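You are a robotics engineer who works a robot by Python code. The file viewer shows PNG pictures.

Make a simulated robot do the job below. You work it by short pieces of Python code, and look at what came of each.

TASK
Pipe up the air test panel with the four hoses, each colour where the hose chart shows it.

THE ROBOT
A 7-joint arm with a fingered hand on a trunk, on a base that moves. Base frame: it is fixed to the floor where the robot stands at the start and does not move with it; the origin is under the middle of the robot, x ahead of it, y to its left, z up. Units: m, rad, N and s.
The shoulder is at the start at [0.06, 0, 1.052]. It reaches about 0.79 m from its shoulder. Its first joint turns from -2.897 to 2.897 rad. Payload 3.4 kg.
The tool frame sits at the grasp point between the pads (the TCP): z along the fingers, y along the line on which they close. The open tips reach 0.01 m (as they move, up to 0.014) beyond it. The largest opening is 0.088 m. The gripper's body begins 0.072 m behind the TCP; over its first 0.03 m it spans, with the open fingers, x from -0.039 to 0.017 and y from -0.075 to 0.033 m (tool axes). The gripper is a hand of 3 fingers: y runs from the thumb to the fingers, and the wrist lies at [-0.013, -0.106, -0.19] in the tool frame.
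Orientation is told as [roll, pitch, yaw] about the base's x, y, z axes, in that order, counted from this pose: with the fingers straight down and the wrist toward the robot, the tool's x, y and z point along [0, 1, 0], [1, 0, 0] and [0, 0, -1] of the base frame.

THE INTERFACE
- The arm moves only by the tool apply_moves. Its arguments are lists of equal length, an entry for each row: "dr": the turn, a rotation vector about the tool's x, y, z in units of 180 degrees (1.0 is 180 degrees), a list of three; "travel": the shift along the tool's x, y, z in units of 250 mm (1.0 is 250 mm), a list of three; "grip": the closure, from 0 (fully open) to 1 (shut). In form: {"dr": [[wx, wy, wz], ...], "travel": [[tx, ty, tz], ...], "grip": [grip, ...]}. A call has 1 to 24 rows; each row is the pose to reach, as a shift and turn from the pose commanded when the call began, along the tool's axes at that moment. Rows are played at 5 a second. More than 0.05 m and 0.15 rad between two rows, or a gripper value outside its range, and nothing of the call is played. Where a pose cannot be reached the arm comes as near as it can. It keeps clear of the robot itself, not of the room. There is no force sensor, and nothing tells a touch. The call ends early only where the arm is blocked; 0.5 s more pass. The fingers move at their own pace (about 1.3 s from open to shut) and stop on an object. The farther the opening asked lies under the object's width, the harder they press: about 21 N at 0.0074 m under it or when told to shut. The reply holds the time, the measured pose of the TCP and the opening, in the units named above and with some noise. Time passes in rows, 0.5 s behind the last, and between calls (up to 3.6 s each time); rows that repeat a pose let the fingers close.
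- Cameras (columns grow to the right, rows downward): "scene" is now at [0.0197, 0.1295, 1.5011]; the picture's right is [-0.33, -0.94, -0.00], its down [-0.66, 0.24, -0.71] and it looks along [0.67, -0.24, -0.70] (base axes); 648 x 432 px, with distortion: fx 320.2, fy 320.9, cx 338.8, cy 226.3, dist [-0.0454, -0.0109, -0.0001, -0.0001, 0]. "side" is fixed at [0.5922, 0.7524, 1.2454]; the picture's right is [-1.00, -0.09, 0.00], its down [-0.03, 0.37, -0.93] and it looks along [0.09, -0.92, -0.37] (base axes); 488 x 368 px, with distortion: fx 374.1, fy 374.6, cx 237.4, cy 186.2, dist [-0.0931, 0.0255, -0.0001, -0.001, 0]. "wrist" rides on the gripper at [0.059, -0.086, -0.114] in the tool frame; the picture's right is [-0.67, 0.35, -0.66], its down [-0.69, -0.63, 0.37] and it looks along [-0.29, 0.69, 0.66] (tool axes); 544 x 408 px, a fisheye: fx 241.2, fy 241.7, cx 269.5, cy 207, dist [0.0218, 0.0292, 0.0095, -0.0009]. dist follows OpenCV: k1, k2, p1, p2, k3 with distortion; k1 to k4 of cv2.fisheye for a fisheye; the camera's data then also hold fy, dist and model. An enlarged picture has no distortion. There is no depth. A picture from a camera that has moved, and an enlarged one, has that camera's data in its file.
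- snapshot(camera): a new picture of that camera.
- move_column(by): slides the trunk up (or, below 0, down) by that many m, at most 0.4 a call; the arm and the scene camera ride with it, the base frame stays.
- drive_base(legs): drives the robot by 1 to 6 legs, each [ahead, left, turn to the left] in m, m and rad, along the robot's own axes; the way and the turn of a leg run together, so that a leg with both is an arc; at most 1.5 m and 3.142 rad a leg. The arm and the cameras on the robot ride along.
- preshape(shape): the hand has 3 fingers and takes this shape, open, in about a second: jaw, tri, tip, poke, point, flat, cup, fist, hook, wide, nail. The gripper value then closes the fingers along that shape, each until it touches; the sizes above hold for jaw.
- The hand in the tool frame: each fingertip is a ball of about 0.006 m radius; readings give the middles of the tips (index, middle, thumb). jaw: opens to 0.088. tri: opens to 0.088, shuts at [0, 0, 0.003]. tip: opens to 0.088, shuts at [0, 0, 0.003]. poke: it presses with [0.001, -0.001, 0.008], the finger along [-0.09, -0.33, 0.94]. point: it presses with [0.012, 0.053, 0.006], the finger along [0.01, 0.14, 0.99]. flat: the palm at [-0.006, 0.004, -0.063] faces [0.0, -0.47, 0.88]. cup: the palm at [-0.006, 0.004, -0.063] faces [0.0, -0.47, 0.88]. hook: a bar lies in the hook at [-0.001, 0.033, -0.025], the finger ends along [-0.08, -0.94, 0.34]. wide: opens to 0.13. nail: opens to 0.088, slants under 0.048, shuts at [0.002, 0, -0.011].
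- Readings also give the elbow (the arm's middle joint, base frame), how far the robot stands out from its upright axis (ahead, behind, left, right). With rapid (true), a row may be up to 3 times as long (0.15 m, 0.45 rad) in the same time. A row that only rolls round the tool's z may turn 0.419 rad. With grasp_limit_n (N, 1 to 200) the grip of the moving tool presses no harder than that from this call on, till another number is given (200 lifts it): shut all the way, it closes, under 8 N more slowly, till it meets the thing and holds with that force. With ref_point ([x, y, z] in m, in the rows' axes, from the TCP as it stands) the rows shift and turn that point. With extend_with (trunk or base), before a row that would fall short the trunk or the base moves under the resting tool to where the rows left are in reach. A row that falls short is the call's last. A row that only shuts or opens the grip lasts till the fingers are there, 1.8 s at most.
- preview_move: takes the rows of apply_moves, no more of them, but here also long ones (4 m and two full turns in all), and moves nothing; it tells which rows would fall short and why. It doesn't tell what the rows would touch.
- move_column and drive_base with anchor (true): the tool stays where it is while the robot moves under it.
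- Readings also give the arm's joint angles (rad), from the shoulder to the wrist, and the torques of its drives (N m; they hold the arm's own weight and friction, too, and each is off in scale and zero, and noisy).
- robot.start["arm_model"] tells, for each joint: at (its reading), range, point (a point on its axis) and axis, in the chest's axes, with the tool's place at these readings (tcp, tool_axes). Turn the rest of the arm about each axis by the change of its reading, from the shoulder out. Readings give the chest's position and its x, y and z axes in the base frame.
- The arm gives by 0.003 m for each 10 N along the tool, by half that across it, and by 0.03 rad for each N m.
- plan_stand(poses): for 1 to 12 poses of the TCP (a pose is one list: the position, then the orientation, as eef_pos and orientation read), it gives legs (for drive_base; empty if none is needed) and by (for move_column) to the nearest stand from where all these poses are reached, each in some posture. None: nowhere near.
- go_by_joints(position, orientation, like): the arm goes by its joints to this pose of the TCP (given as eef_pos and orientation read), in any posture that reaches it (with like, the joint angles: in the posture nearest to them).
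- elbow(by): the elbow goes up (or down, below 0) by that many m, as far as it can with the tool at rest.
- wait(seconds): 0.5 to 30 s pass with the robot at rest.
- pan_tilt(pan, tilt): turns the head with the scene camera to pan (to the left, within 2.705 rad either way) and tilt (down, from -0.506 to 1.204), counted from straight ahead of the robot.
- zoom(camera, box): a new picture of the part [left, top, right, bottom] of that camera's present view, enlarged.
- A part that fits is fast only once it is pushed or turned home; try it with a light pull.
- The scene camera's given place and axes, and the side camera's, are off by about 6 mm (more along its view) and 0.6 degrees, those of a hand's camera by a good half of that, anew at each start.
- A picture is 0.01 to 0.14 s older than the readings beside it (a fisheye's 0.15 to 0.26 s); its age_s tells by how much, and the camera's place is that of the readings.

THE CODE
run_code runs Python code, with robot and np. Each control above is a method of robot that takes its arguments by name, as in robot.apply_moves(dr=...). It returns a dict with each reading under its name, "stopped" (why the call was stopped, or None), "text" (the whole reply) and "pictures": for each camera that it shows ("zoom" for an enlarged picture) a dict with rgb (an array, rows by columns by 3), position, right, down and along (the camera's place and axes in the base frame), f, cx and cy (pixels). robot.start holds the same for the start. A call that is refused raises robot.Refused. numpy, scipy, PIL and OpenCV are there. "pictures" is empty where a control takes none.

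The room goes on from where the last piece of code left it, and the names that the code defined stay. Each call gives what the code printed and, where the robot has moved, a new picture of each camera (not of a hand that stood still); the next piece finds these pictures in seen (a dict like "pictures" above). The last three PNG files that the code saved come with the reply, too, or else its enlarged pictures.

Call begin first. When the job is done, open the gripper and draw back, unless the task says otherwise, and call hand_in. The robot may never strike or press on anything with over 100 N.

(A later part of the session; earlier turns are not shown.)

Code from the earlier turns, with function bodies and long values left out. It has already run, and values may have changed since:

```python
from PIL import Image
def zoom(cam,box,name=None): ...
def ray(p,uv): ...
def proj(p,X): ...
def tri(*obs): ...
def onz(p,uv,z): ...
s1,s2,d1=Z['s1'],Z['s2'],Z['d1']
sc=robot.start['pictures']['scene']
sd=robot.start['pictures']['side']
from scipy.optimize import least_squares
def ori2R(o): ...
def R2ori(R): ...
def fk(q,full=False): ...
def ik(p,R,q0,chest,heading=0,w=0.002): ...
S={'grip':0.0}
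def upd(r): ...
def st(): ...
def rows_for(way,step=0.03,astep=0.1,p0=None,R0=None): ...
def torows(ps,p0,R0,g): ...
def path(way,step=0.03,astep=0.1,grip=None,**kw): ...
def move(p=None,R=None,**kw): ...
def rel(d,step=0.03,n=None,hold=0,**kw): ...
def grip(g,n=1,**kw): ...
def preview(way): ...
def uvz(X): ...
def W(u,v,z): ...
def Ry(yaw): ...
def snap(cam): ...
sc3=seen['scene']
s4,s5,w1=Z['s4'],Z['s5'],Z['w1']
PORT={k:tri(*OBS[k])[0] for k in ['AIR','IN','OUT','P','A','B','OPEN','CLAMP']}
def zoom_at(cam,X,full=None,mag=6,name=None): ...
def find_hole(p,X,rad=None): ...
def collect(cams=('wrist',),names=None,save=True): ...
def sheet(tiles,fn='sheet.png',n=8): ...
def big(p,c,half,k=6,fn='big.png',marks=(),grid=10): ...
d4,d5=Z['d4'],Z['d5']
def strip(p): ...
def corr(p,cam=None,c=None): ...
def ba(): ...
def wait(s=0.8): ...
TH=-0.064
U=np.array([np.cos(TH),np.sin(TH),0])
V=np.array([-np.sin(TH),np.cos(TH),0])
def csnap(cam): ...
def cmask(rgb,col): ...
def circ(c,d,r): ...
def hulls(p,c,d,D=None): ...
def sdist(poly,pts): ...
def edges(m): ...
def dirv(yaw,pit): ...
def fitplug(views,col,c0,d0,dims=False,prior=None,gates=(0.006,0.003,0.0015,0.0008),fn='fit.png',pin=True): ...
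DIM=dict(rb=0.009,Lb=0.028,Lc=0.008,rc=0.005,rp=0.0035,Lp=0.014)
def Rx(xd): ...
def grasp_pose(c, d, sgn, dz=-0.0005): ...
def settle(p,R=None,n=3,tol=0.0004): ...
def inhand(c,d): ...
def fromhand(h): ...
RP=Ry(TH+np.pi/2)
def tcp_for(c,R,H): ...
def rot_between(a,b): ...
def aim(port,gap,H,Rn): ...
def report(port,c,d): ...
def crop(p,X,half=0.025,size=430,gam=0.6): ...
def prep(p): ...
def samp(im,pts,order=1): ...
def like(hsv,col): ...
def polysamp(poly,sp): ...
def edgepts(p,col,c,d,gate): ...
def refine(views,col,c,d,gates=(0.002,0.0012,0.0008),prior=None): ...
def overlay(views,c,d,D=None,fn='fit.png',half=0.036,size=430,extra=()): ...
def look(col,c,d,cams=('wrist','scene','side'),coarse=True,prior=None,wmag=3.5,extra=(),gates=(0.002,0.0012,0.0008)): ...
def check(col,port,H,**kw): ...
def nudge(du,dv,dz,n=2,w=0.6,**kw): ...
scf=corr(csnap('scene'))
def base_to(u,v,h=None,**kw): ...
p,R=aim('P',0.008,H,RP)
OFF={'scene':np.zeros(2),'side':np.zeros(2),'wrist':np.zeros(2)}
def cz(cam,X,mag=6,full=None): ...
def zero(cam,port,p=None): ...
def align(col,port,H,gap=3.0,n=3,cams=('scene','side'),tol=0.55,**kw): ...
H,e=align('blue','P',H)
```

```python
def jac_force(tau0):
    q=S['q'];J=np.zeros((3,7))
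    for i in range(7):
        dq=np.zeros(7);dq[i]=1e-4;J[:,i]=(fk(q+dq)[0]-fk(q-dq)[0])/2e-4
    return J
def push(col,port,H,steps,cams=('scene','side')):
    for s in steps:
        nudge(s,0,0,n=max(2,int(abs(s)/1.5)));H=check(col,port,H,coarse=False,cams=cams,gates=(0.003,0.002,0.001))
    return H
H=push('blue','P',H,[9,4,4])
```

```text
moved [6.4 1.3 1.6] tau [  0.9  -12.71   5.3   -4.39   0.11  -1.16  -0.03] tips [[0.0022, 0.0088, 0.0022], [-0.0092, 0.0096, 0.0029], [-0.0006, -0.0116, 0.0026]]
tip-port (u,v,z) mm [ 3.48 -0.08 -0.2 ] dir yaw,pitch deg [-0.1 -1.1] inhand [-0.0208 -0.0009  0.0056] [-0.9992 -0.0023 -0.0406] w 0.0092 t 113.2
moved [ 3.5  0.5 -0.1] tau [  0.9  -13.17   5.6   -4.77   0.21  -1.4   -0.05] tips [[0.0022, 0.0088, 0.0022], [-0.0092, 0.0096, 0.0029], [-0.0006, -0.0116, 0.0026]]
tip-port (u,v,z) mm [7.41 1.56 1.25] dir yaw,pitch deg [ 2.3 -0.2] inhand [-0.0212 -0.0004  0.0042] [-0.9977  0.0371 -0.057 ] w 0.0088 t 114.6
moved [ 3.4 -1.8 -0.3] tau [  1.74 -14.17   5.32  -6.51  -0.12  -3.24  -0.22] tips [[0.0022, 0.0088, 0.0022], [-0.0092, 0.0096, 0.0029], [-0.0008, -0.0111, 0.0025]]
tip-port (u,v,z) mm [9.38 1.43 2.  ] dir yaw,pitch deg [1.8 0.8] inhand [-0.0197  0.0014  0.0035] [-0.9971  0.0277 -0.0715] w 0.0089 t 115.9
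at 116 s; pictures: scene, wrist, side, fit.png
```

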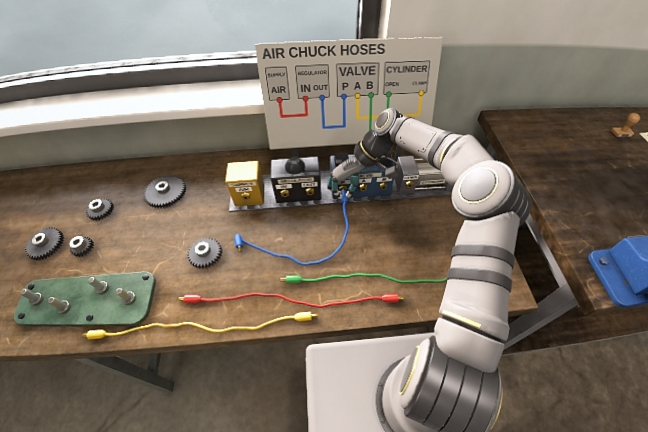

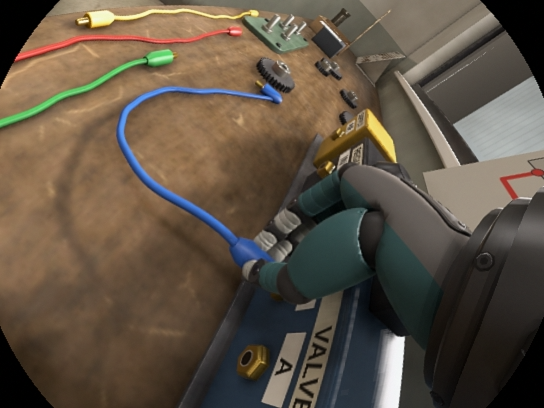

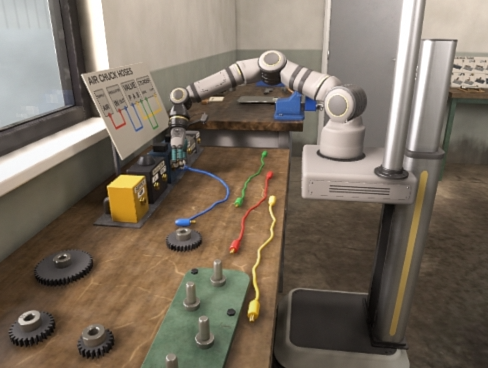

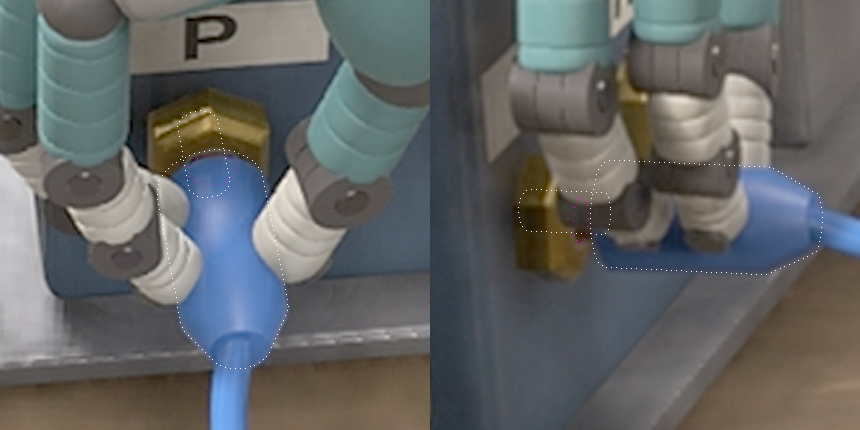

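```python
def force(tau0,tau=None,q=None):
    q=S['q'] if q is None else q;tau=S['tau'] if tau is None else tau;J=np.zeros((3,7))
    for i in range(7):
        dq=np.zeros(7);dq[i]=1e-4;J[:,i]=(fk(q+dq)[0]-fk(q-dq)[0])/2e-4
    J=np.array(S['r']['chest axes']).T@J
    w=1/np.array([0.5,0.6,0.4,0.4,0.12,0.12,0.08])
    F=np.linalg.lstsq(J.T*w[:,None],(tau-tau0)*w,rcond=None)[0]
    return uvz(F).round(1),((tau-tau0)-J.T@F).round(2)
tau0=np.array([0.21,-11.98,5.66,-2.98,0.31,0.11,0.09])
print(force(tau0));print(force(tau0,np.array([0.9,-13.17,5.6,-4.77,0.21,-1.4,-0.05])));st()
vs=S['views'];c_,d_=fromhand(H)
Image.fromarray(np.hstack([crop(p,PORT['P']-U*0.01,0.025,600)[0] for p in vs])).save('m.png')
```

```text
(array([14.8,  0.2, -2.9]), array([ 0.54, -0.88, -0.45,  0.71,  0.08, -0.12,  0.15]))
(array([ 6.7,  0.1, -0.7]), array([ 0.25, -0.34, -0.31,  0.26,  0.06, -0.05,  0.06]))
t 115.9 p [ 0.8736 -0.3348  0.8584] ori [ 0.058 -0.001  1.511] w 0.0089 
 q [ 0.532  1.14   0.878  1.166 -0.143  1.127 -1.525] base [ 0.322  -0.3698 -0.075 ] chest [ 0.3195 -0.3712  1.0509] 
 tips [[0.0022, 0.0088, 0.0022], [-0.0092, 0.0096, 0.0029], [-0.0008, -0.0111, 0.0025]]
at 116 s; pictures: m.png
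```

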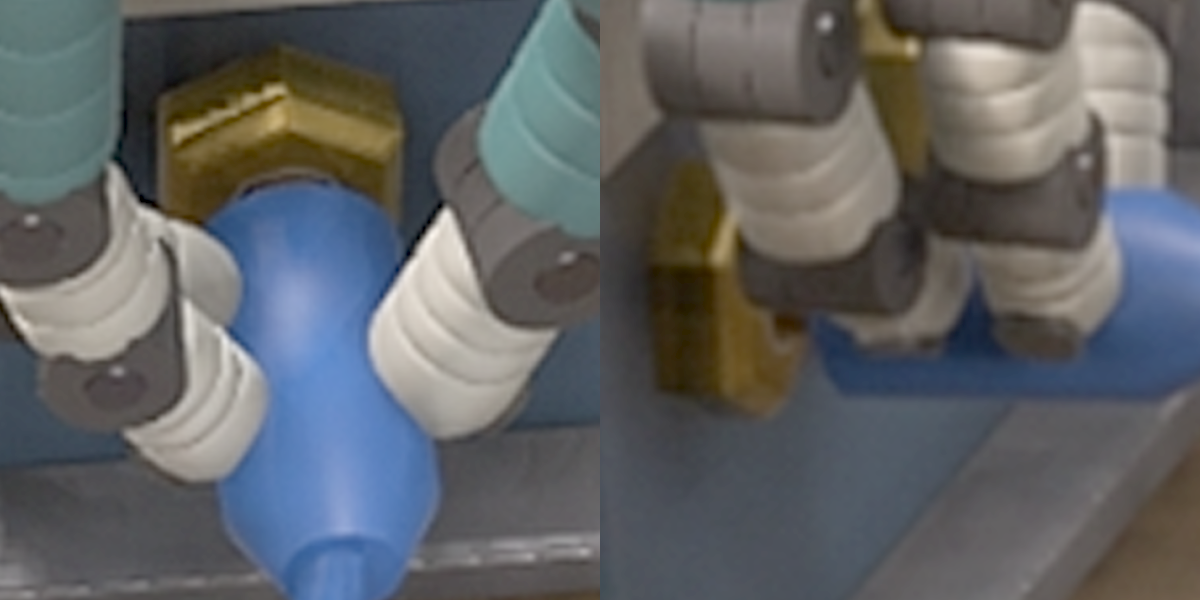

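```python
def nudge(du,dv,dz,n=2,w=0.6,**kw):
    p0=S['p'].copy();rel(W(du,dv,dz)/1000,n=n,**kw);wait(w);print('moved',(uvz(S['p']-p0)*1000).round(1),'F',force(tau0)[0],'tips',S['tips'].tolist())
H=push('blue','P',H,[2,2])
```

```text
moved [ 1.   1.3 -0.1] F [18.   0.5 -3.1] tips [[0.0033, 0.0088, 0.0028], [-0.0092, 0.0096, 0.0029], [0.0002, -0.011, 0.0025]]
tip-port (u,v,z) mm [9.39 5.63 3.78] dir yaw,pitch deg [7.3 3.2] inhand [-0.0187  0.0029  0.0023] [-0.9861  0.1204 -0.1142] w 0.0089 t 117.3
moved [ 0.6 -0.1  1. ] F [16.2  1.  -3.5] tips [[0.0033, 0.0088, 0.0028], [-0.0092, 0.0096, 0.0029], [-0.0012, -0.0108, 0.0018]]
tip-port (u,v,z) mm [12.2   6.27  2.18] dir yaw,pitch deg [9.1 1.5] inhand [-0.0211  0.0032  0.0043] [-0.9845  0.1546 -0.0826] w 0.0089 t 118.8
at 119 s; pictures: scene, wrist, side, fit.png
```

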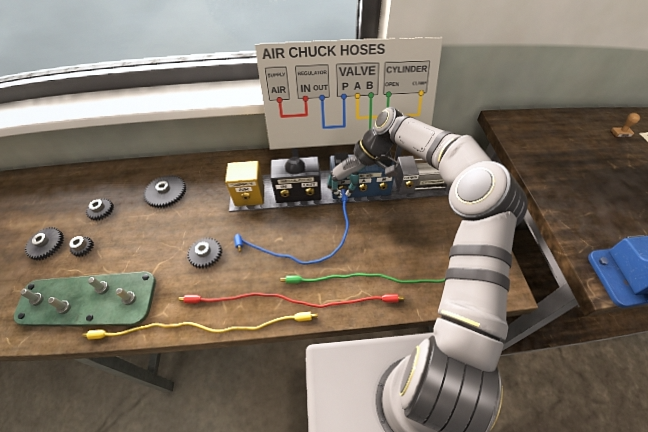

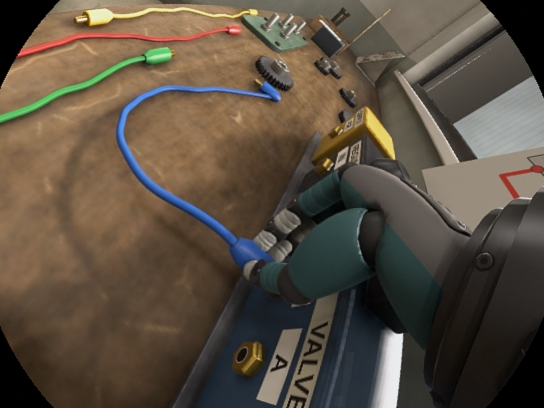

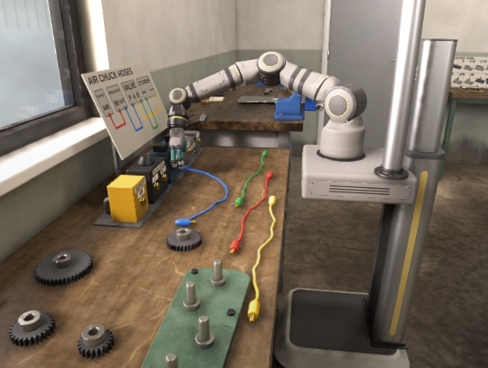

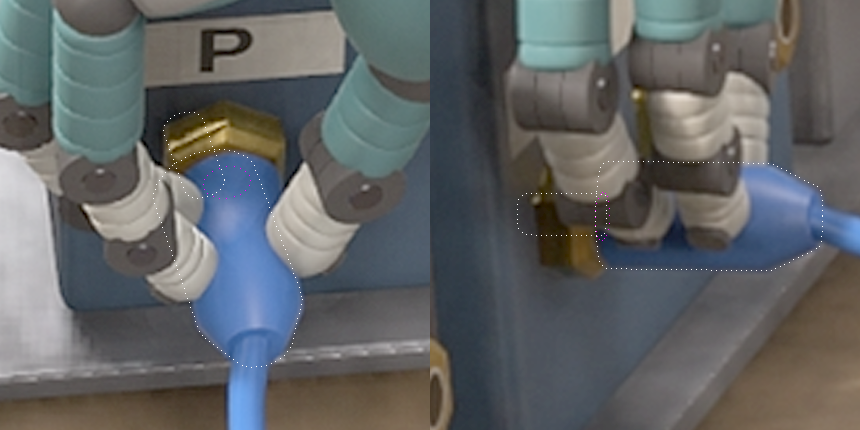

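```python
def refine(views,col,c,d,gates=(0.002,0.0012,0.0008),prior=None,pin=True):
    x=np.r_[c,np.arctan2(d[1],d[0]),np.arcsin(d[2])]
    for gate in gates:
        sel=[edgepts(p,col,x[:3],dirv(x[3],x[4]),gate) for p in views]
        def f(x):
            c,d=x[:3],dirv(x[3],x[4]);r=[]
            for p,(kb,kg,s) in zip(views,sel):
                hb,hp=hulls(p,c,d)
                if len(kb): r.append(sdist(hb,kb)/s*1000)
                if len(kg) and pin: r.append(sdist(hp,kg)/s*1000)
            if prior: r.append(np.repeat(np.atleast_1d(prior(c,d)),20)/3)
            return np.concatenate(r)
        x=least_squares(f,x,loss='cauchy',f_scale=gate*1000/2.5,x_scale=np.r_[[0.001]*3,0.03,0.03],max_nfev=30).x
    S['sel']=sel
    return x[:3],dirv(x[3],x[4])
def depth(col,port,guess,cams=('scene','side'),fn='fit.png'):
    P_=PORT[port];vs=[cz(cam,P_-U*0.015,6 if cam!='wrist' else 3.5) for cam in cams];S['views']=vs
    pr=lambda c,d:np.r_[uvz(c-P_)[1:]*1000*0.7,uvz(d)[1:]*10]
    res=[]
    for g in (guess-2.5,guess,guess+2):
        c,d=refine(vs,col,P_+U*(g/1000-DIM['Lp']),U,gates=(0.002,0.0012,0.0008),prior=pr,pin=False)
        n=sum((np.abs(sdist(hulls(p,c,d)[0],kb))/s<0.0003).sum() for p,(kb,kg,s) in zip(vs,S['sel']) if len(kb));res.append((n,c,d))
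    n,c,d=max(res,key=lambda r:r[0]);overlay(vs,c,d,fn=fn,extra=[circ(P_,U,0.004)])
    du=uvz(d);e=uvz(c-P_)*1000
    print(port,'shoulder-port mm',e.round(1),'depth',round(e[0]+14,1),'dir',np.degrees([np.arctan2(du[1],du[0]),np.arcsin(du[2])]).round(1),'n',n,'inhand',inhand(c,d)[0])
    return e[0]+14
dp=depth('blue','P',12)
nudge(2,0,0);dp=depth('blue','P',dp+1)
```

```text
P shoulder-port mm [-1.2  0.   0.5] depth 12.8 dir [ 0.3 -1.1] n 97 inhand [-0.0216 -0.0008  0.0056]
moved [ 3.7 -0.4  0.4] F [18.2  2.  -3.4] tips [[0.0033, 0.0088, 0.0028], [-0.0092, 0.0096, 0.0029], [-0.0012, -0.0108, 0.0018]]
P shoulder-port mm [-0.1  0.1  0.6] depth 13.9 dir [ 0.1 -1.4] n 100 inhand [-0.019  -0.0004  0.0061]
at 120 s; pictures: scene, wrist, side, fit.png
```

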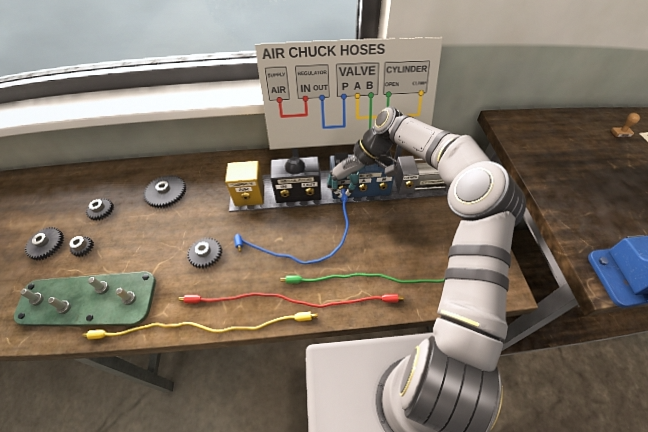

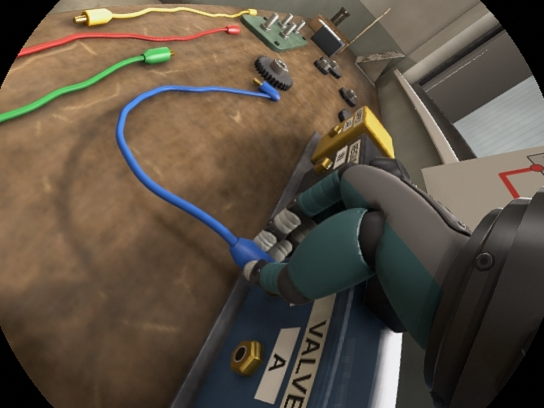

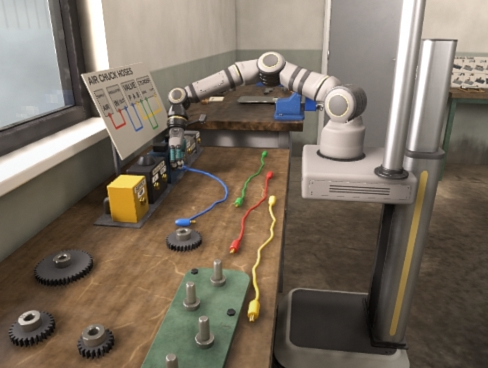

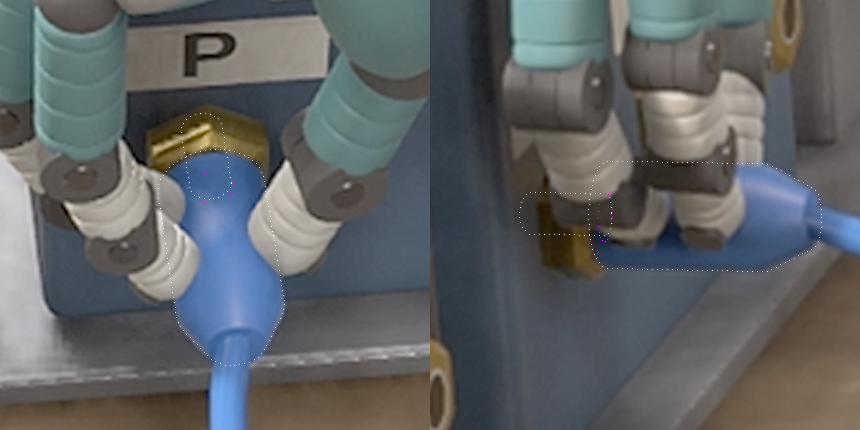

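```python
nudge(1.5,0,0);dp=depth('blue','P',14)
nudge(-5,0,0,n=3);dp=depth('blue','P',14)
nudge(-2,0,0);dp=depth('blue','P',14)
nudge(-1.5,0,0);dp=depth('blue','P',14)
```

```text
moved [ 0.3 -0.2  0. ] F [21.4  0.8 -3.8] tips [[0.0033, 0.0088, 0.0028], [-0.0092, 0.0096, 0.0029], [-0.0012, -0.0108, 0.0018]]
P shoulder-port mm [-0.   0.1  0.5] depth 14.0 dir [ 0.2 -1.4] n 102 inhand [-0.0188 -0.0002  0.0061]
moved [-1.3 -0.2 -0.6] F [ 8.7  0.2 -1.4] tips [[0.0022, 0.0089, 0.0026], [-0.0092, 0.0096, 0.0029], [-0.0022, -0.0116, 0.002]]
P shoulder-port mm [-0.   0.1  0.6] depth 14.0 dir [ 0.5 -0.9] n 96 inhand [-0.02   -0.      0.0055]
moved [-1.1 -0.2 -0.9] F [ 3.4 -0.3 -0.4] tips [[0.0022, 0.0089, 0.0026], [-0.0092, 0.0096, 0.0029], [-0.003, -0.0113, 0.001]]
P shoulder-port mm [-0.1  0.   0.5] depth 13.9 dir [ 0.9 -0.8] n 99 inhand [-0.021   0.0001  0.0047]
moved [-0.3 -0.3 -0.2] F [ 1.5 -1.7 -0.7] tips [[0.0022, 0.0089, 0.0026], [-0.01, 0.0108, 0.0036], [-0.0025, -0.0112, 0.0022]]
P shoulder-port mm [-0.1 -0.1  0.5] depth 13.9 dir [ 1.5 -0.4] n 96 inhand [-0.0212  0.0004  0.0045]
at 126 s; pictures: scene, wrist, side, fit.png
```

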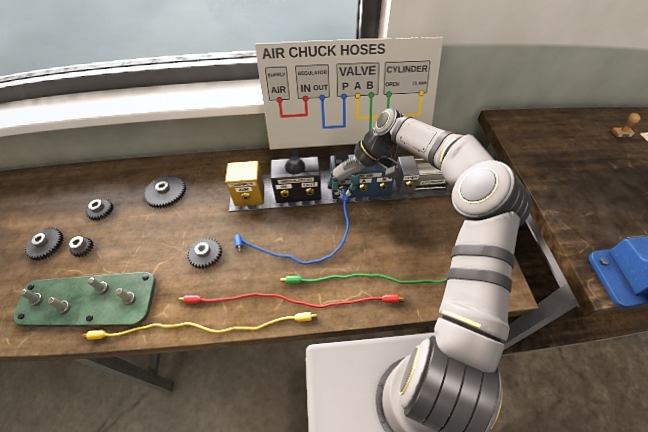

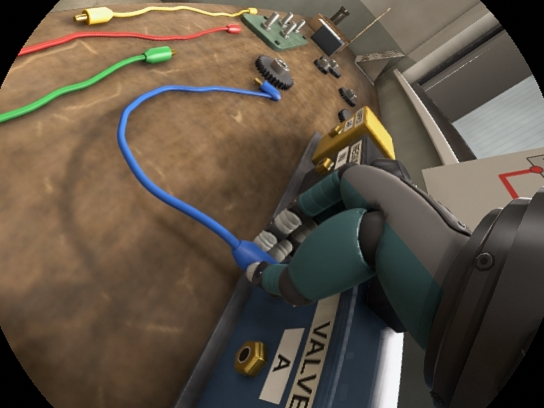

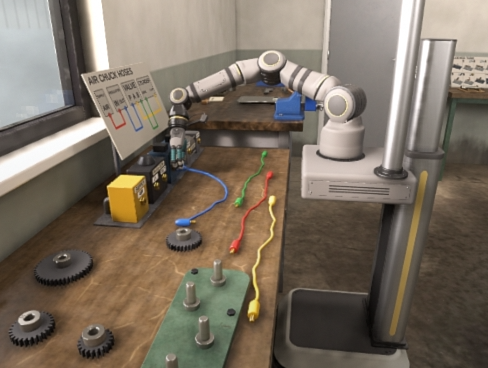

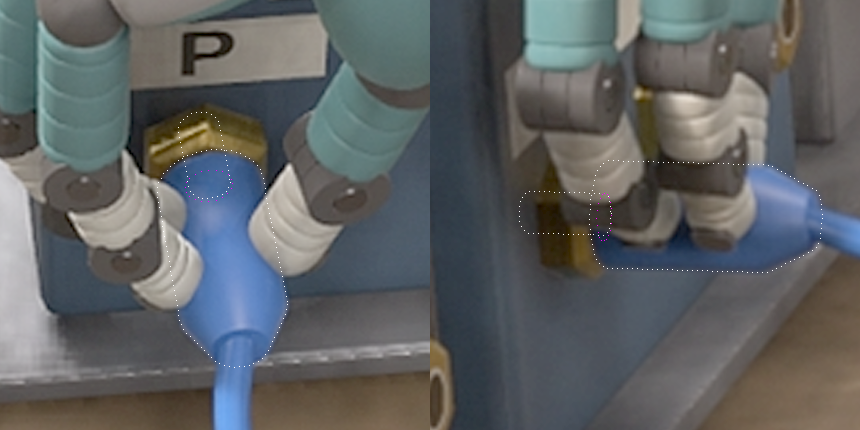

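```python
nudge(-3.5,0,0);dp=depth('blue','P',14)
if dp>13.3:
    nudge(3,0,0)
    grip(0.62);wait(0.5);print(S['w'])
    rel(W(-0.004,0,0.03),step=0.008);rel(W(-0.03,0,0.04),step=0.02);wait()
    dp=depth('blue','P',14,cams=('wrist','scene','side'))
```

```text
moved [-3.8  0.7  0.4] F [-8.  -1.7 -0.1] tips [[0.0022, 0.0089, 0.0026], [-0.0115, 0.0111, 0.0032], [-0.0038, -0.0113, 0.002]]
P shoulder-port mm [-0.3 -0.2  0.3] depth 13.7 dir [2.2 0.5] n 98 inhand [-0.0249 -0.0003  0.0049]
moved [ 3.6 -0.8  0.9] F [-1.1  0.2 -0.6] tips [[0.0022, 0.0089, 0.0026], [-0.0101, 0.0107, 0.0028], [-0.003, -0.0111, 0.0019]]
0.034
P shoulder-port mm [-0.2 -0.3  0.1] depth 13.8 dir [1.4 0.1] n 163 inhand [-0.0604  0.0004  0.0737]
at 134 s; pictures: scene, wrist, side, fit.png
```

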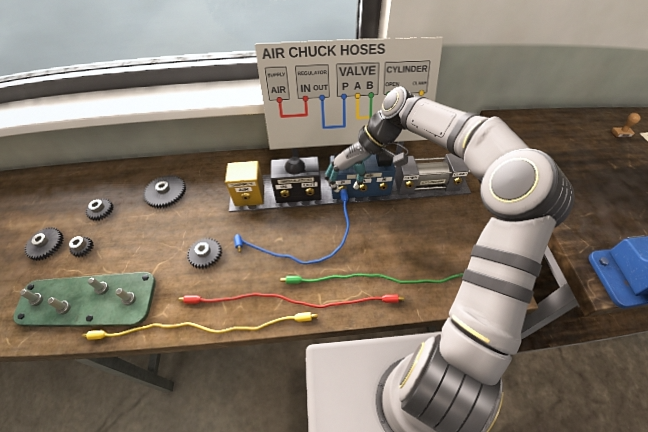

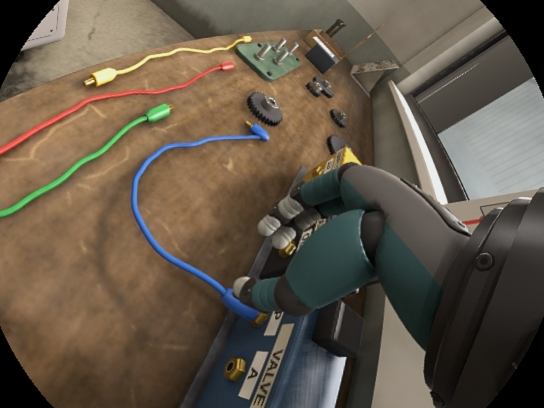

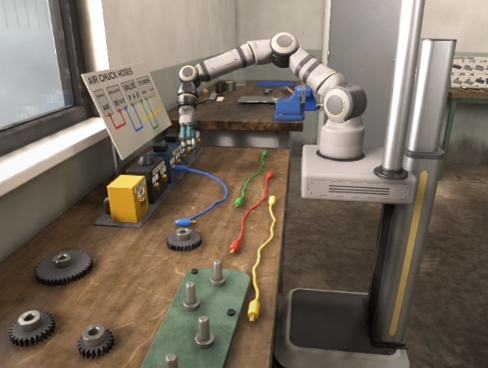

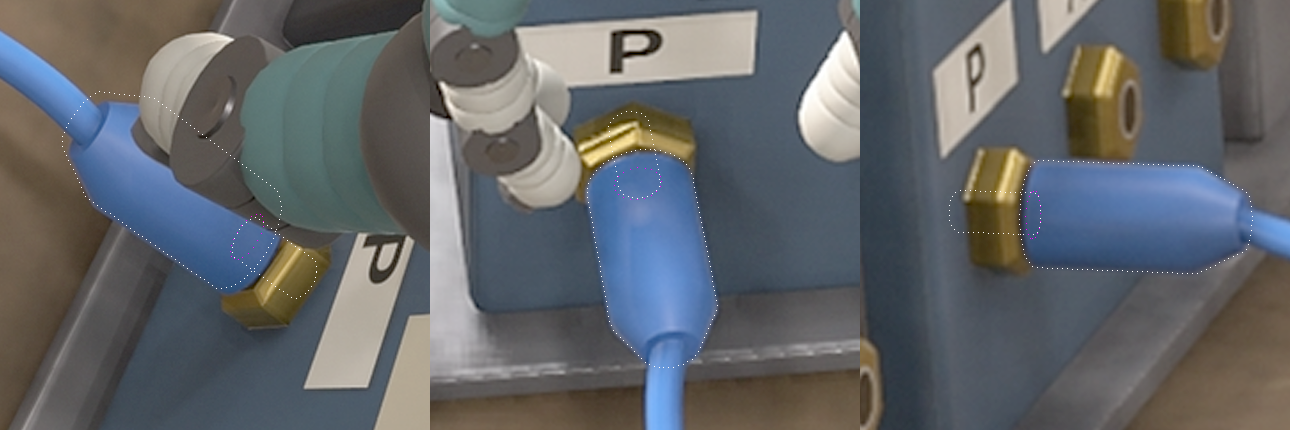

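```python
move(W(0.80,-0.22,0.95),RP)
base_to(0.345,-0.20)
OFF['scene']=np.zeros(2)
move(W(0.80,-0.08,0.90),RP);wait();st()
scf=corr(csnap('scene'))
X=tri((corr(seen['scene'],'scene'),(239,240)),(corr(seen['side'],'side'),(182,221)))[0];print(uvz(X))
vs=[cz(cam,X,6 if cam!='wrist' else 3.5) for cam in ('wrist','scene','side')]
```

```text
base now [ 0.3451 -0.1997  1.0512] -0.07296758680757895
t 138.8 p [ 0.7929 -0.1312  0.8997] ori [-0.002 -0.003  1.507] w 0.034 
 q [ 0.782  0.773  1.049  1.81  -0.007  0.815 -1.487] base [ 0.3305 -0.2246 -0.071 ] chest [ 0.3316 -0.2214  1.0512] 
 tips [[0.0053, 0.0218, 0.0026], [-0.0087, 0.0231, 0.0032], [0.0, -0.025, 0.002]]
[ 0.8155 -0.0037  0.8133]
at 139 s; pictures: scene, wrist, side, 434_zoom.png, 436_zoom.png, 438_zoom.png
```

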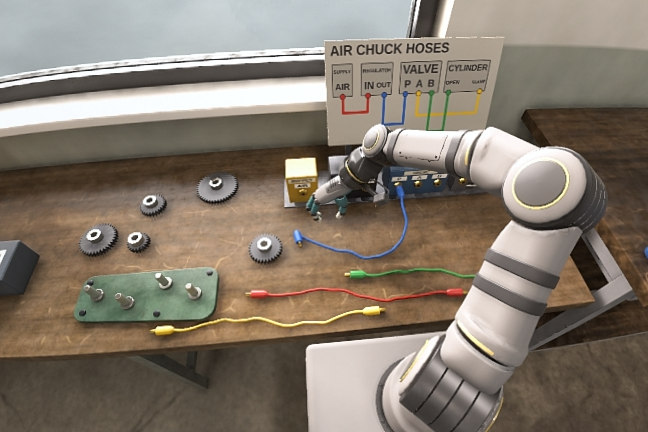

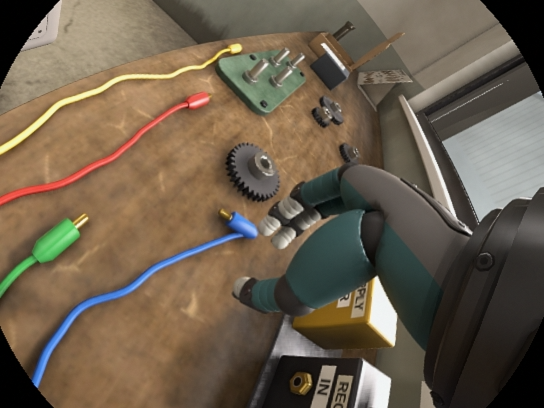

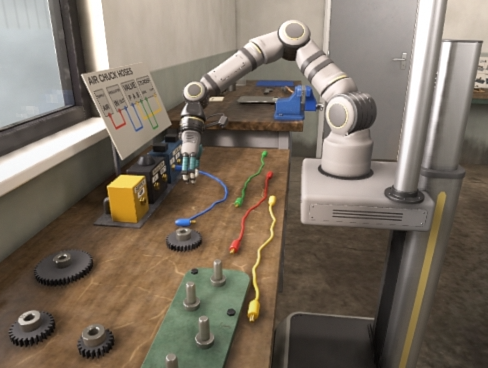

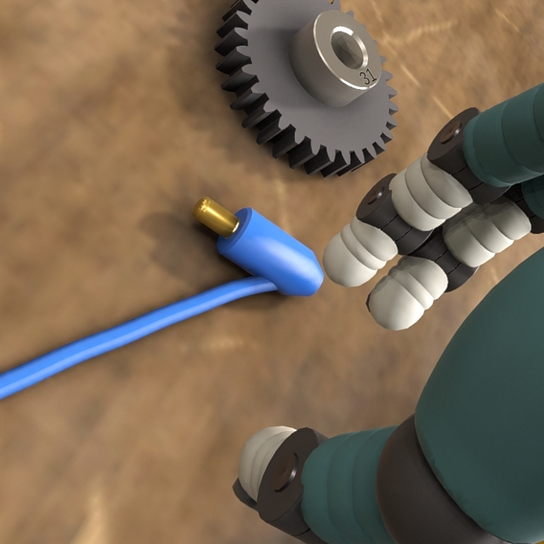

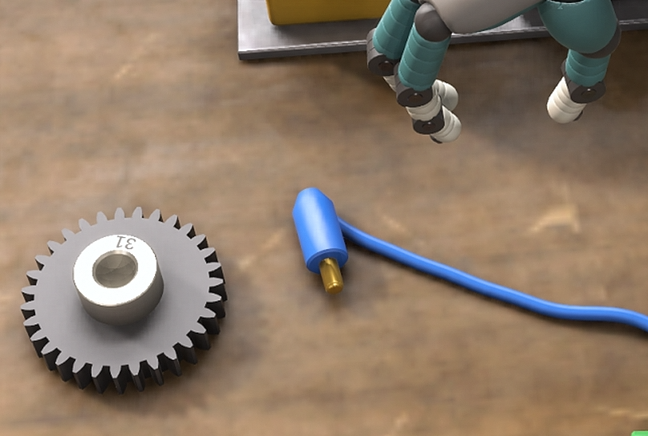

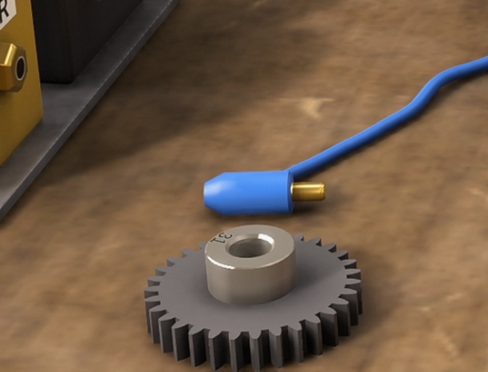

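```python
c0=tri((vs[0],(236,229)),(vs[1],(327,261)),(vs[2],(291,192)))[0];t0_=tri((vs[0],(201,207)),(vs[1],(334,289)),(vs[2],(324,191)))[0]
d0=(t0_-c0)/np.linalg.norm(t0_-c0)
cc,dd=fitplug(vs,'blue',c0,d0,fn=None);cc,dd=refine(vs,'blue',cc,dd);overlay(vs,cc,dd);print(uvz(cc),uvz(dd))
cs=lambda p:corr(p,'scene');cd=lambda p:corr(p,'side')
print('knob top',uvz(tri((cs(s1),(349,92)),(cs(s4),(421,67)),(cd(d1),(203,107)))[0]))
print('cap top FL',uvz(tri((cs(s2),(66,147)),(cd(d5),(126,118)))[0]))
print('chart BL',uvz(tri((cs(sc),(322,134)),(cs(sc3),(322,110)),(cd(sd),(123,159)))[0]),'TL',uvz(tri((cs(sc),(315,59)),(cs(sc3),(319,13)),(cd(sd),(81,73)))[0]))
print('reg top front L',uvz(tri((cs(s1),(250,172)),(cs(s4),(299,160)),(cd(d4),(229,74)))[0]))
print('gear',uvz(tri((vs[1],(116,268)),(vs[2],(250,245)))[0]))
```

```text
[ 0.7953 -0.0051  0.811 ] [-0.9821 -0.1884 -0.0081]
knob top [ 0.9576 -0.1594  0.9294]
cap top FL [ 0.9408 -0.259   0.9276]
chart BL [ 0.9999 -0.0961  0.9393] TL [ 1.0877 -0.101   1.161 ]
reg top front L [ 0.9274 -0.0957  0.9061]
gear [0.787  0.0786 0.833 ]
at 139 s; pictures: fit.png
```

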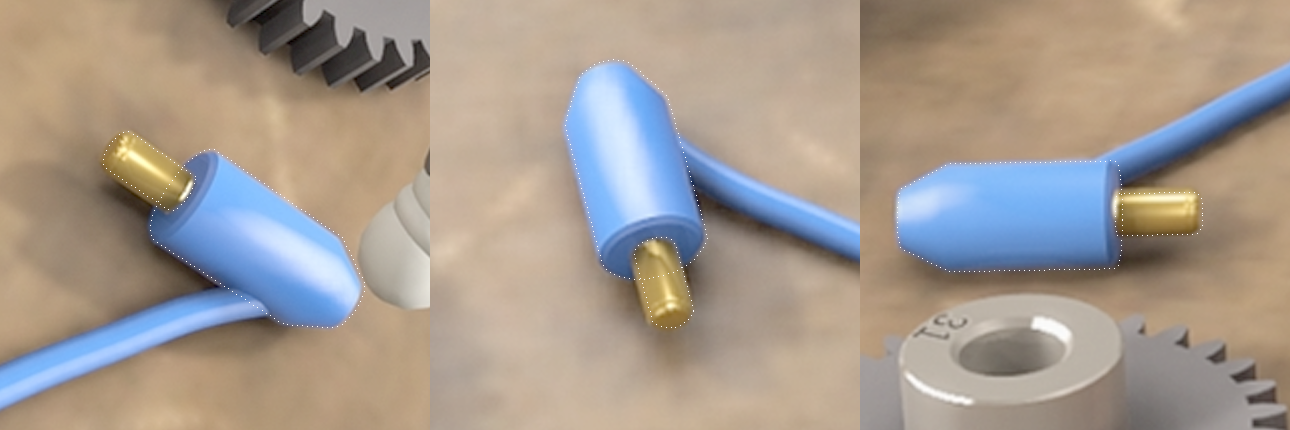

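```python
grip(0.68);wait(0.5);print(S['w'],S['tips'].tolist())
gp,gR=grasp_pose(cc,dd,+1,dz=0.001);gp=gp+dd*0.0015
move(gp+[0,0,0.03],gR);settle(gp+[0,0,0.03],gR,n=2,tol=0.001)
move(gp,gR,step=0.006);wait();st();print(uvz(S['p']-gp)*1000)
vs=[cz(cam,cc-dd*0.01,6 if cam!='wrist' else 3.5) for cam in ('wrist','scene','side')];overlay(vs,cc,dd)
```

```text
0.0267 [[0.0046, 0.0199, 0.003], [-0.0095, 0.0195, 0.004], [0.0005, -0.021, 0.0031]]
t 145.4 p [ 0.8061 -0.0545  0.8159] ori [-0.007  0.001  1.699] w 0.0267 
 q [ 0.428  1.047  0.897  1.611 -0.145  0.749 -1.518] base [ 0.3305 -0.2246 -0.071 ] chest [ 0.3318 -0.2213  1.0512] 
 tips [[0.0046, 0.0199, 0.003], [-0.0095, 0.0195, 0.004], [0.0005, -0.021, 0.0031]]
[0.8229 0.007  0.8049]
at 145 s; pictures: scene, wrist, side, fit.png
```

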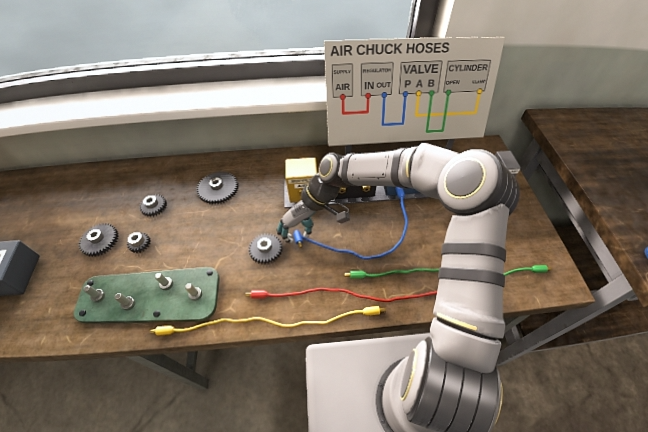

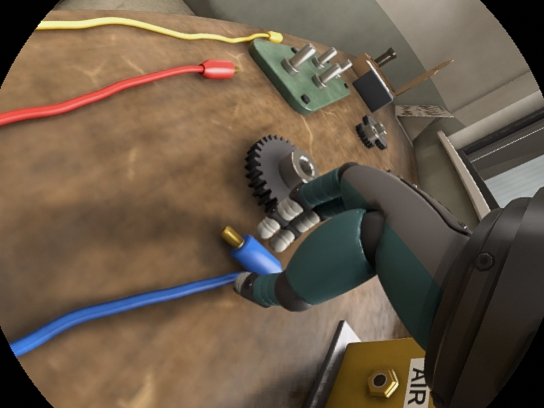

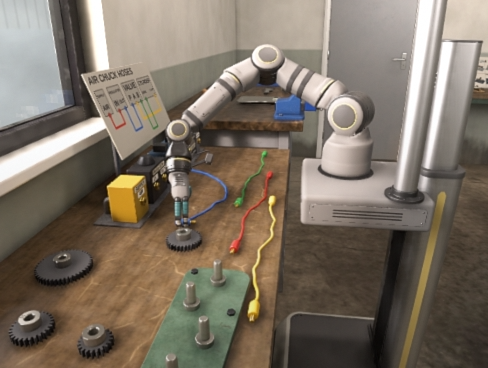

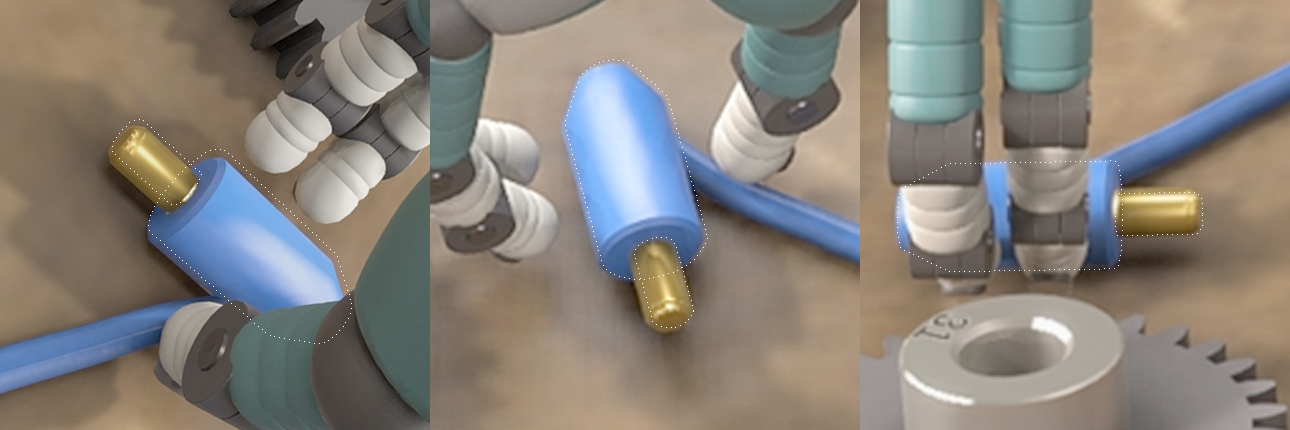

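```python
rel([0,0,-0.0015],n=2);wait(0.5)
grip(1.0,grasp_limit_n=8);wait(1.0);st()
rel([0,0,0.025],step=0.006);wait();st()
H=(np.array([0.012,0,0.004]),np.array([1.,0,0]))
c_,d_=look('blue',*fromhand(H));H=inhand(c_,d_);print(H)
```

```text
t 148.9 p [ 0.8054 -0.0533  0.8138] ori [-0.007  0.001  1.699] w 0.0099 
 q [ 0.426  1.049  0.894  1.609 -0.147  0.747 -1.518] base [ 0.3305 -0.2246 -0.071 ] chest [ 0.3317 -0.2213  1.0512] 
 tips [[0.0051, 0.01, 0.0042], [-0.01, 0.0134, 0.003], [-0.0003, -0.0133, 0.0024]]
t 151.1 p [ 0.8063 -0.0539  0.8387] ori [-0.007  0.001  1.699] w 0.0099 
 q [ 0.445  0.995  0.925  1.618 -0.127  0.787 -1.499] base [ 0.3305 -0.2246 -0.071 ] chest [ 0.3318 -0.2212  1.0512] 
 tips [[0.0051, 0.01, 0.0042], [-0.01, 0.0134, 0.003], [-0.0003, -0.0133, 0.0024]]
(array([ 0.0109, -0.0028, -0.0033]), array([ 0.9498, -0.1875, -0.2504]))
at 151 s; pictures: scene, wrist, side, fit.png
```

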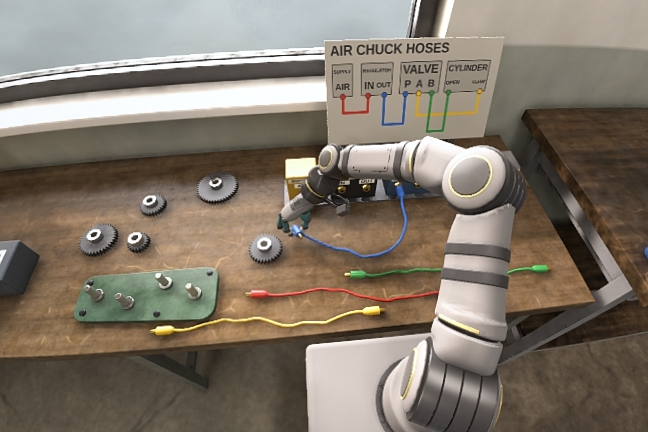

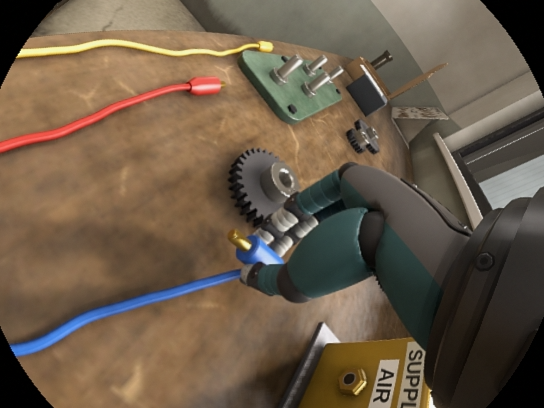

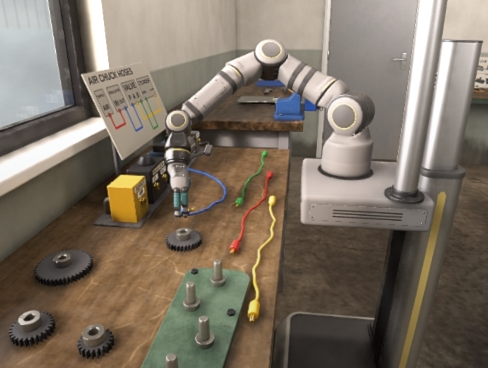

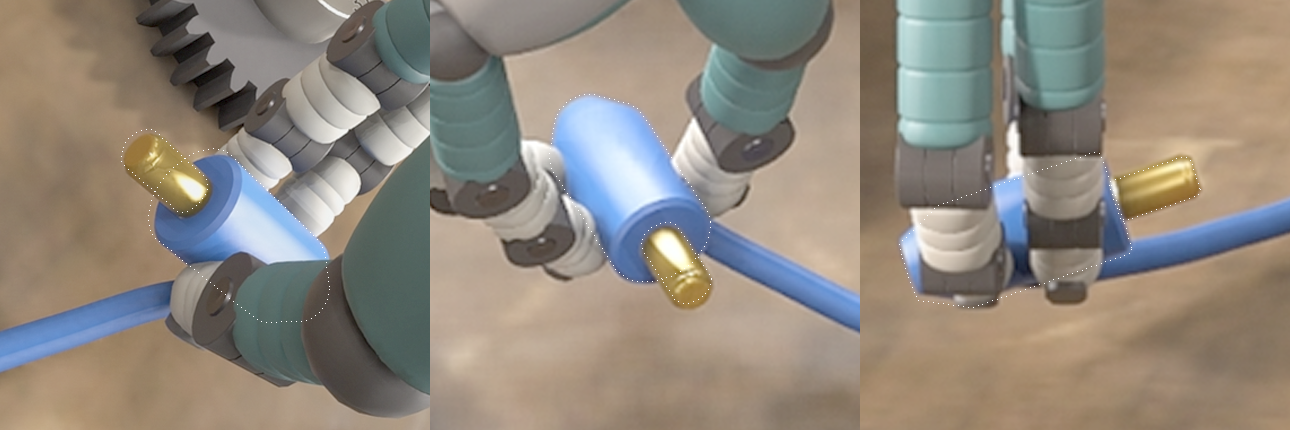

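```python
ok=path([(W(0.805,-0.03,0.845),Ry(TH+0.8)),(W(0.805,-0.06,0.845),Ry(TH)),(W(0.81,-0.085,0.84),Ry(TH-0.9)),(W(0.82,-0.095,0.83),Ry(TH-1.62))],step=0.02,astep=0.08);wait();st()
c_,d_=look('blue',*fromhand(H),cams=('wrist','side'));H=inhand(c_,d_);print(H,uvz(c_),uvz(d_))
```

```text
t 162.5 p [ 0.812  -0.1475  0.8299] ori [-0.001 -0.002 -1.68 ] w 0.0099 
 q [-0.531  0.794 -0.056  1.538  2.595 -1.22  -0.75 ] base [ 0.3305 -0.2246 -0.071 ] chest [ 0.332  -0.2208  1.0515] 
 tips [[0.0044, 0.0111, 0.0045], [-0.01, 0.0134, 0.003], [-0.0003, -0.0133, 0.0024]]
(array([ 0.0114, -0.0078, -0.0046]), array([ 0.9677, -0.1414, -0.2089])) [ 0.8315 -0.088   0.8345] [0.9733 0.0979 0.2076]
at 162 s; pictures: scene, wrist, side, fit.png
```

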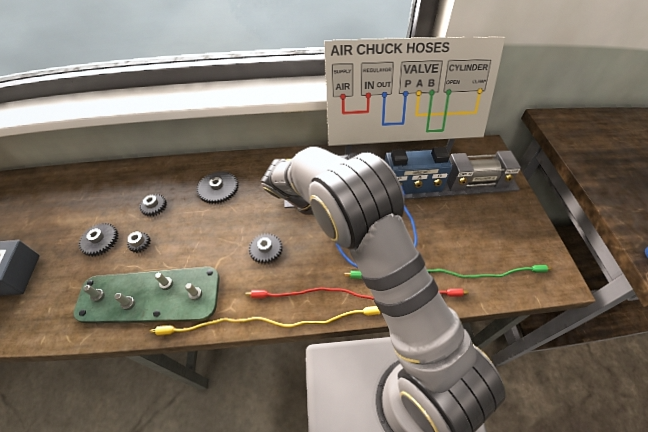

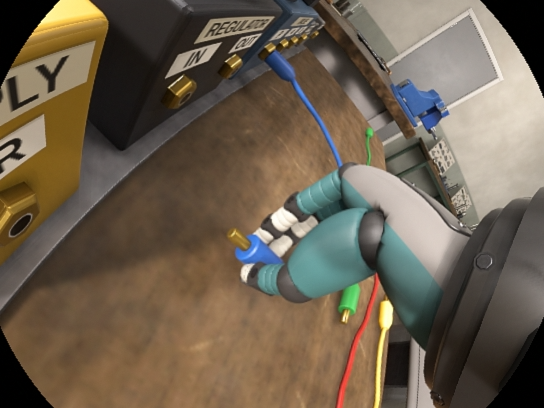

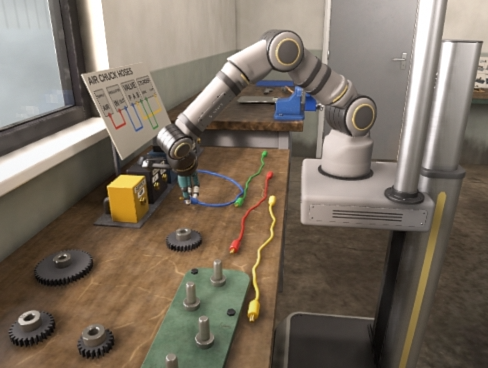

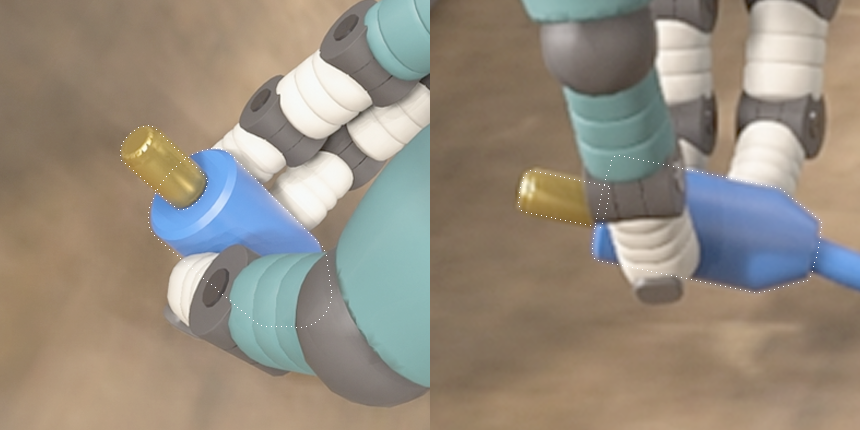

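```python
move(W(0.82,-0.095,0.8148),Ry(TH-1.62),step=0.005);wait(0.5)
grip(0.78);wait(0.5);grip(0.62);wait(1.0)
rel([0,0,0.03],step=0.008);rel([0,0,0.04],step=0.02);wait()
path([(W(0.79,-0.10,0.90),Ry(TH)),(W(0.79,-0.14,0.90),RP)]);wait();st()
```

```text
short by 0.017646098348208163 t: 177.9
eef_pos: [0.7795, -0.1726, 0.9005]
orientation: [-0.001, 0.003, 0.764]
gripper_width: 0.0329
shape: jaw
fingertips: [[0.0057, 0.023, 0.0039], [-0.0101, 0.0227, 0.0033], [0.0004, -0.0238, 0.0031]]
joint angles: [1.255, 1.496, 1.672, 2.194, 1.609, -0.97, -3.009]
joint torques: [-0.28, -6.66, 7.01, -0.51, 0.0, 0.74, 0.07]
elbow: [0.4872, -0.4721, 1.0773]
out of reach, approached as far as the arm can: row 2 (row 2: joint 7 at its end (1 is at the shoulder); short by 0.001 m and 0.052 rad)
joints allow a turn about the tool's z of: [6.283, 0.0]
trunk travel left (down, up): [-0.525, 0.065
t 178.7 p [ 0.7794 -0.1724  0.9002] ori [-0.001  0.003  0.764] w 0.0329 
 q [ 1.255  1.496  1.67   2.196  1.609 -0.969 -3.009] base [ 0.3305 -0.2246 -0.071 ] chest [ 0.3322 -0.2219  1.0509] 
 tips [[0.0057, 0.023, 0.0039], [-0.0101, 0.0227, 0.0033], [0.0004, -0.0238, 0.0031]]
at 179 s; pictures: scene, wrist, side
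```

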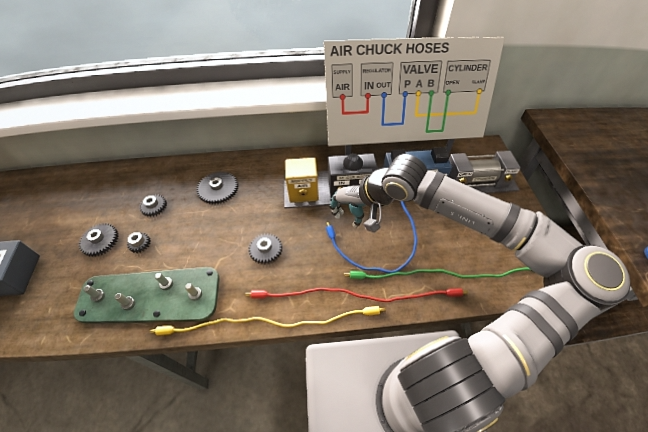

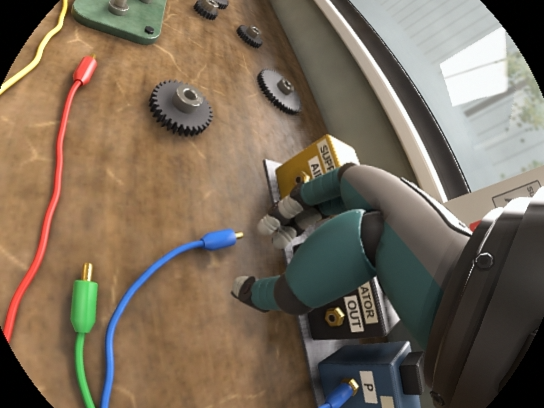

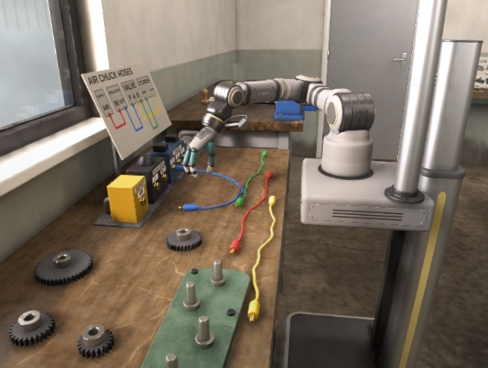

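```python
move(W(0.74,-0.16,1.02),Ry(TH+0.7));st()
def byjoints(p,R,like=None):
    ca=np.array(S['r']['chest axes']);hd=np.arctan2(ca[0][1],ca[0][0])
    q,e=ik(p,R,np.array([0.6,0.6,0.5,1.6,0.2,0.9,-1.6]) if like is None else np.array(like),S['chest'],hd);print('ik',q,e)
    r=upd(robot.go_by_joints(position=[float(x) for x in p],orientation=[float(x) for x in R2ori(R)],like=[float(x) for x in q]));wait();st();return q
# check the joint-space line first
ca=np.array(S['r']['chest axes']);hd=np.arctan2(ca[0][1],ca[0][0])
qg,e=ik(W(0.74,-0.14,1.02),RP,np.array([0.6,0.6,0.5,1.6,0.2,0.9,-1.6]),S['chest'],hd)
for a in np.linspace(0,1,7):
    p,R,pts=fk(S['q']*(1-a)+qg*a,True);print(uvz(S['chest']+ca.T@p))
```

```text
t 180.2 p [ 0.7279 -0.2067  1.0191] ori [ 0.    -0.004  0.636] w 0.0329 
 q [ 1.457  1.435  2.072  2.279  1.878 -1.211 -2.925] base [ 0.3305 -0.2246 -0.071 ] chest [ 0.3317 -0.2215  1.0568] 
 tips [[0.0057, 0.023, 0.0039], [-0.0101, 0.0227, 0.0033], [0.0004, -0.0238, 0.0031]]
[ 0.7413 -0.1591  1.0183]
[ 0.8107 -0.1133  0.9894]
[ 0.8541 -0.0804  0.9685]
[ 0.8661 -0.0602  0.9588]
[ 0.8466 -0.0598  0.9596]
[ 0.8025 -0.0876  0.9763]
[ 0.74   -0.14    1.0202]
at 180 s; pictures: scene, wrist, side
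```

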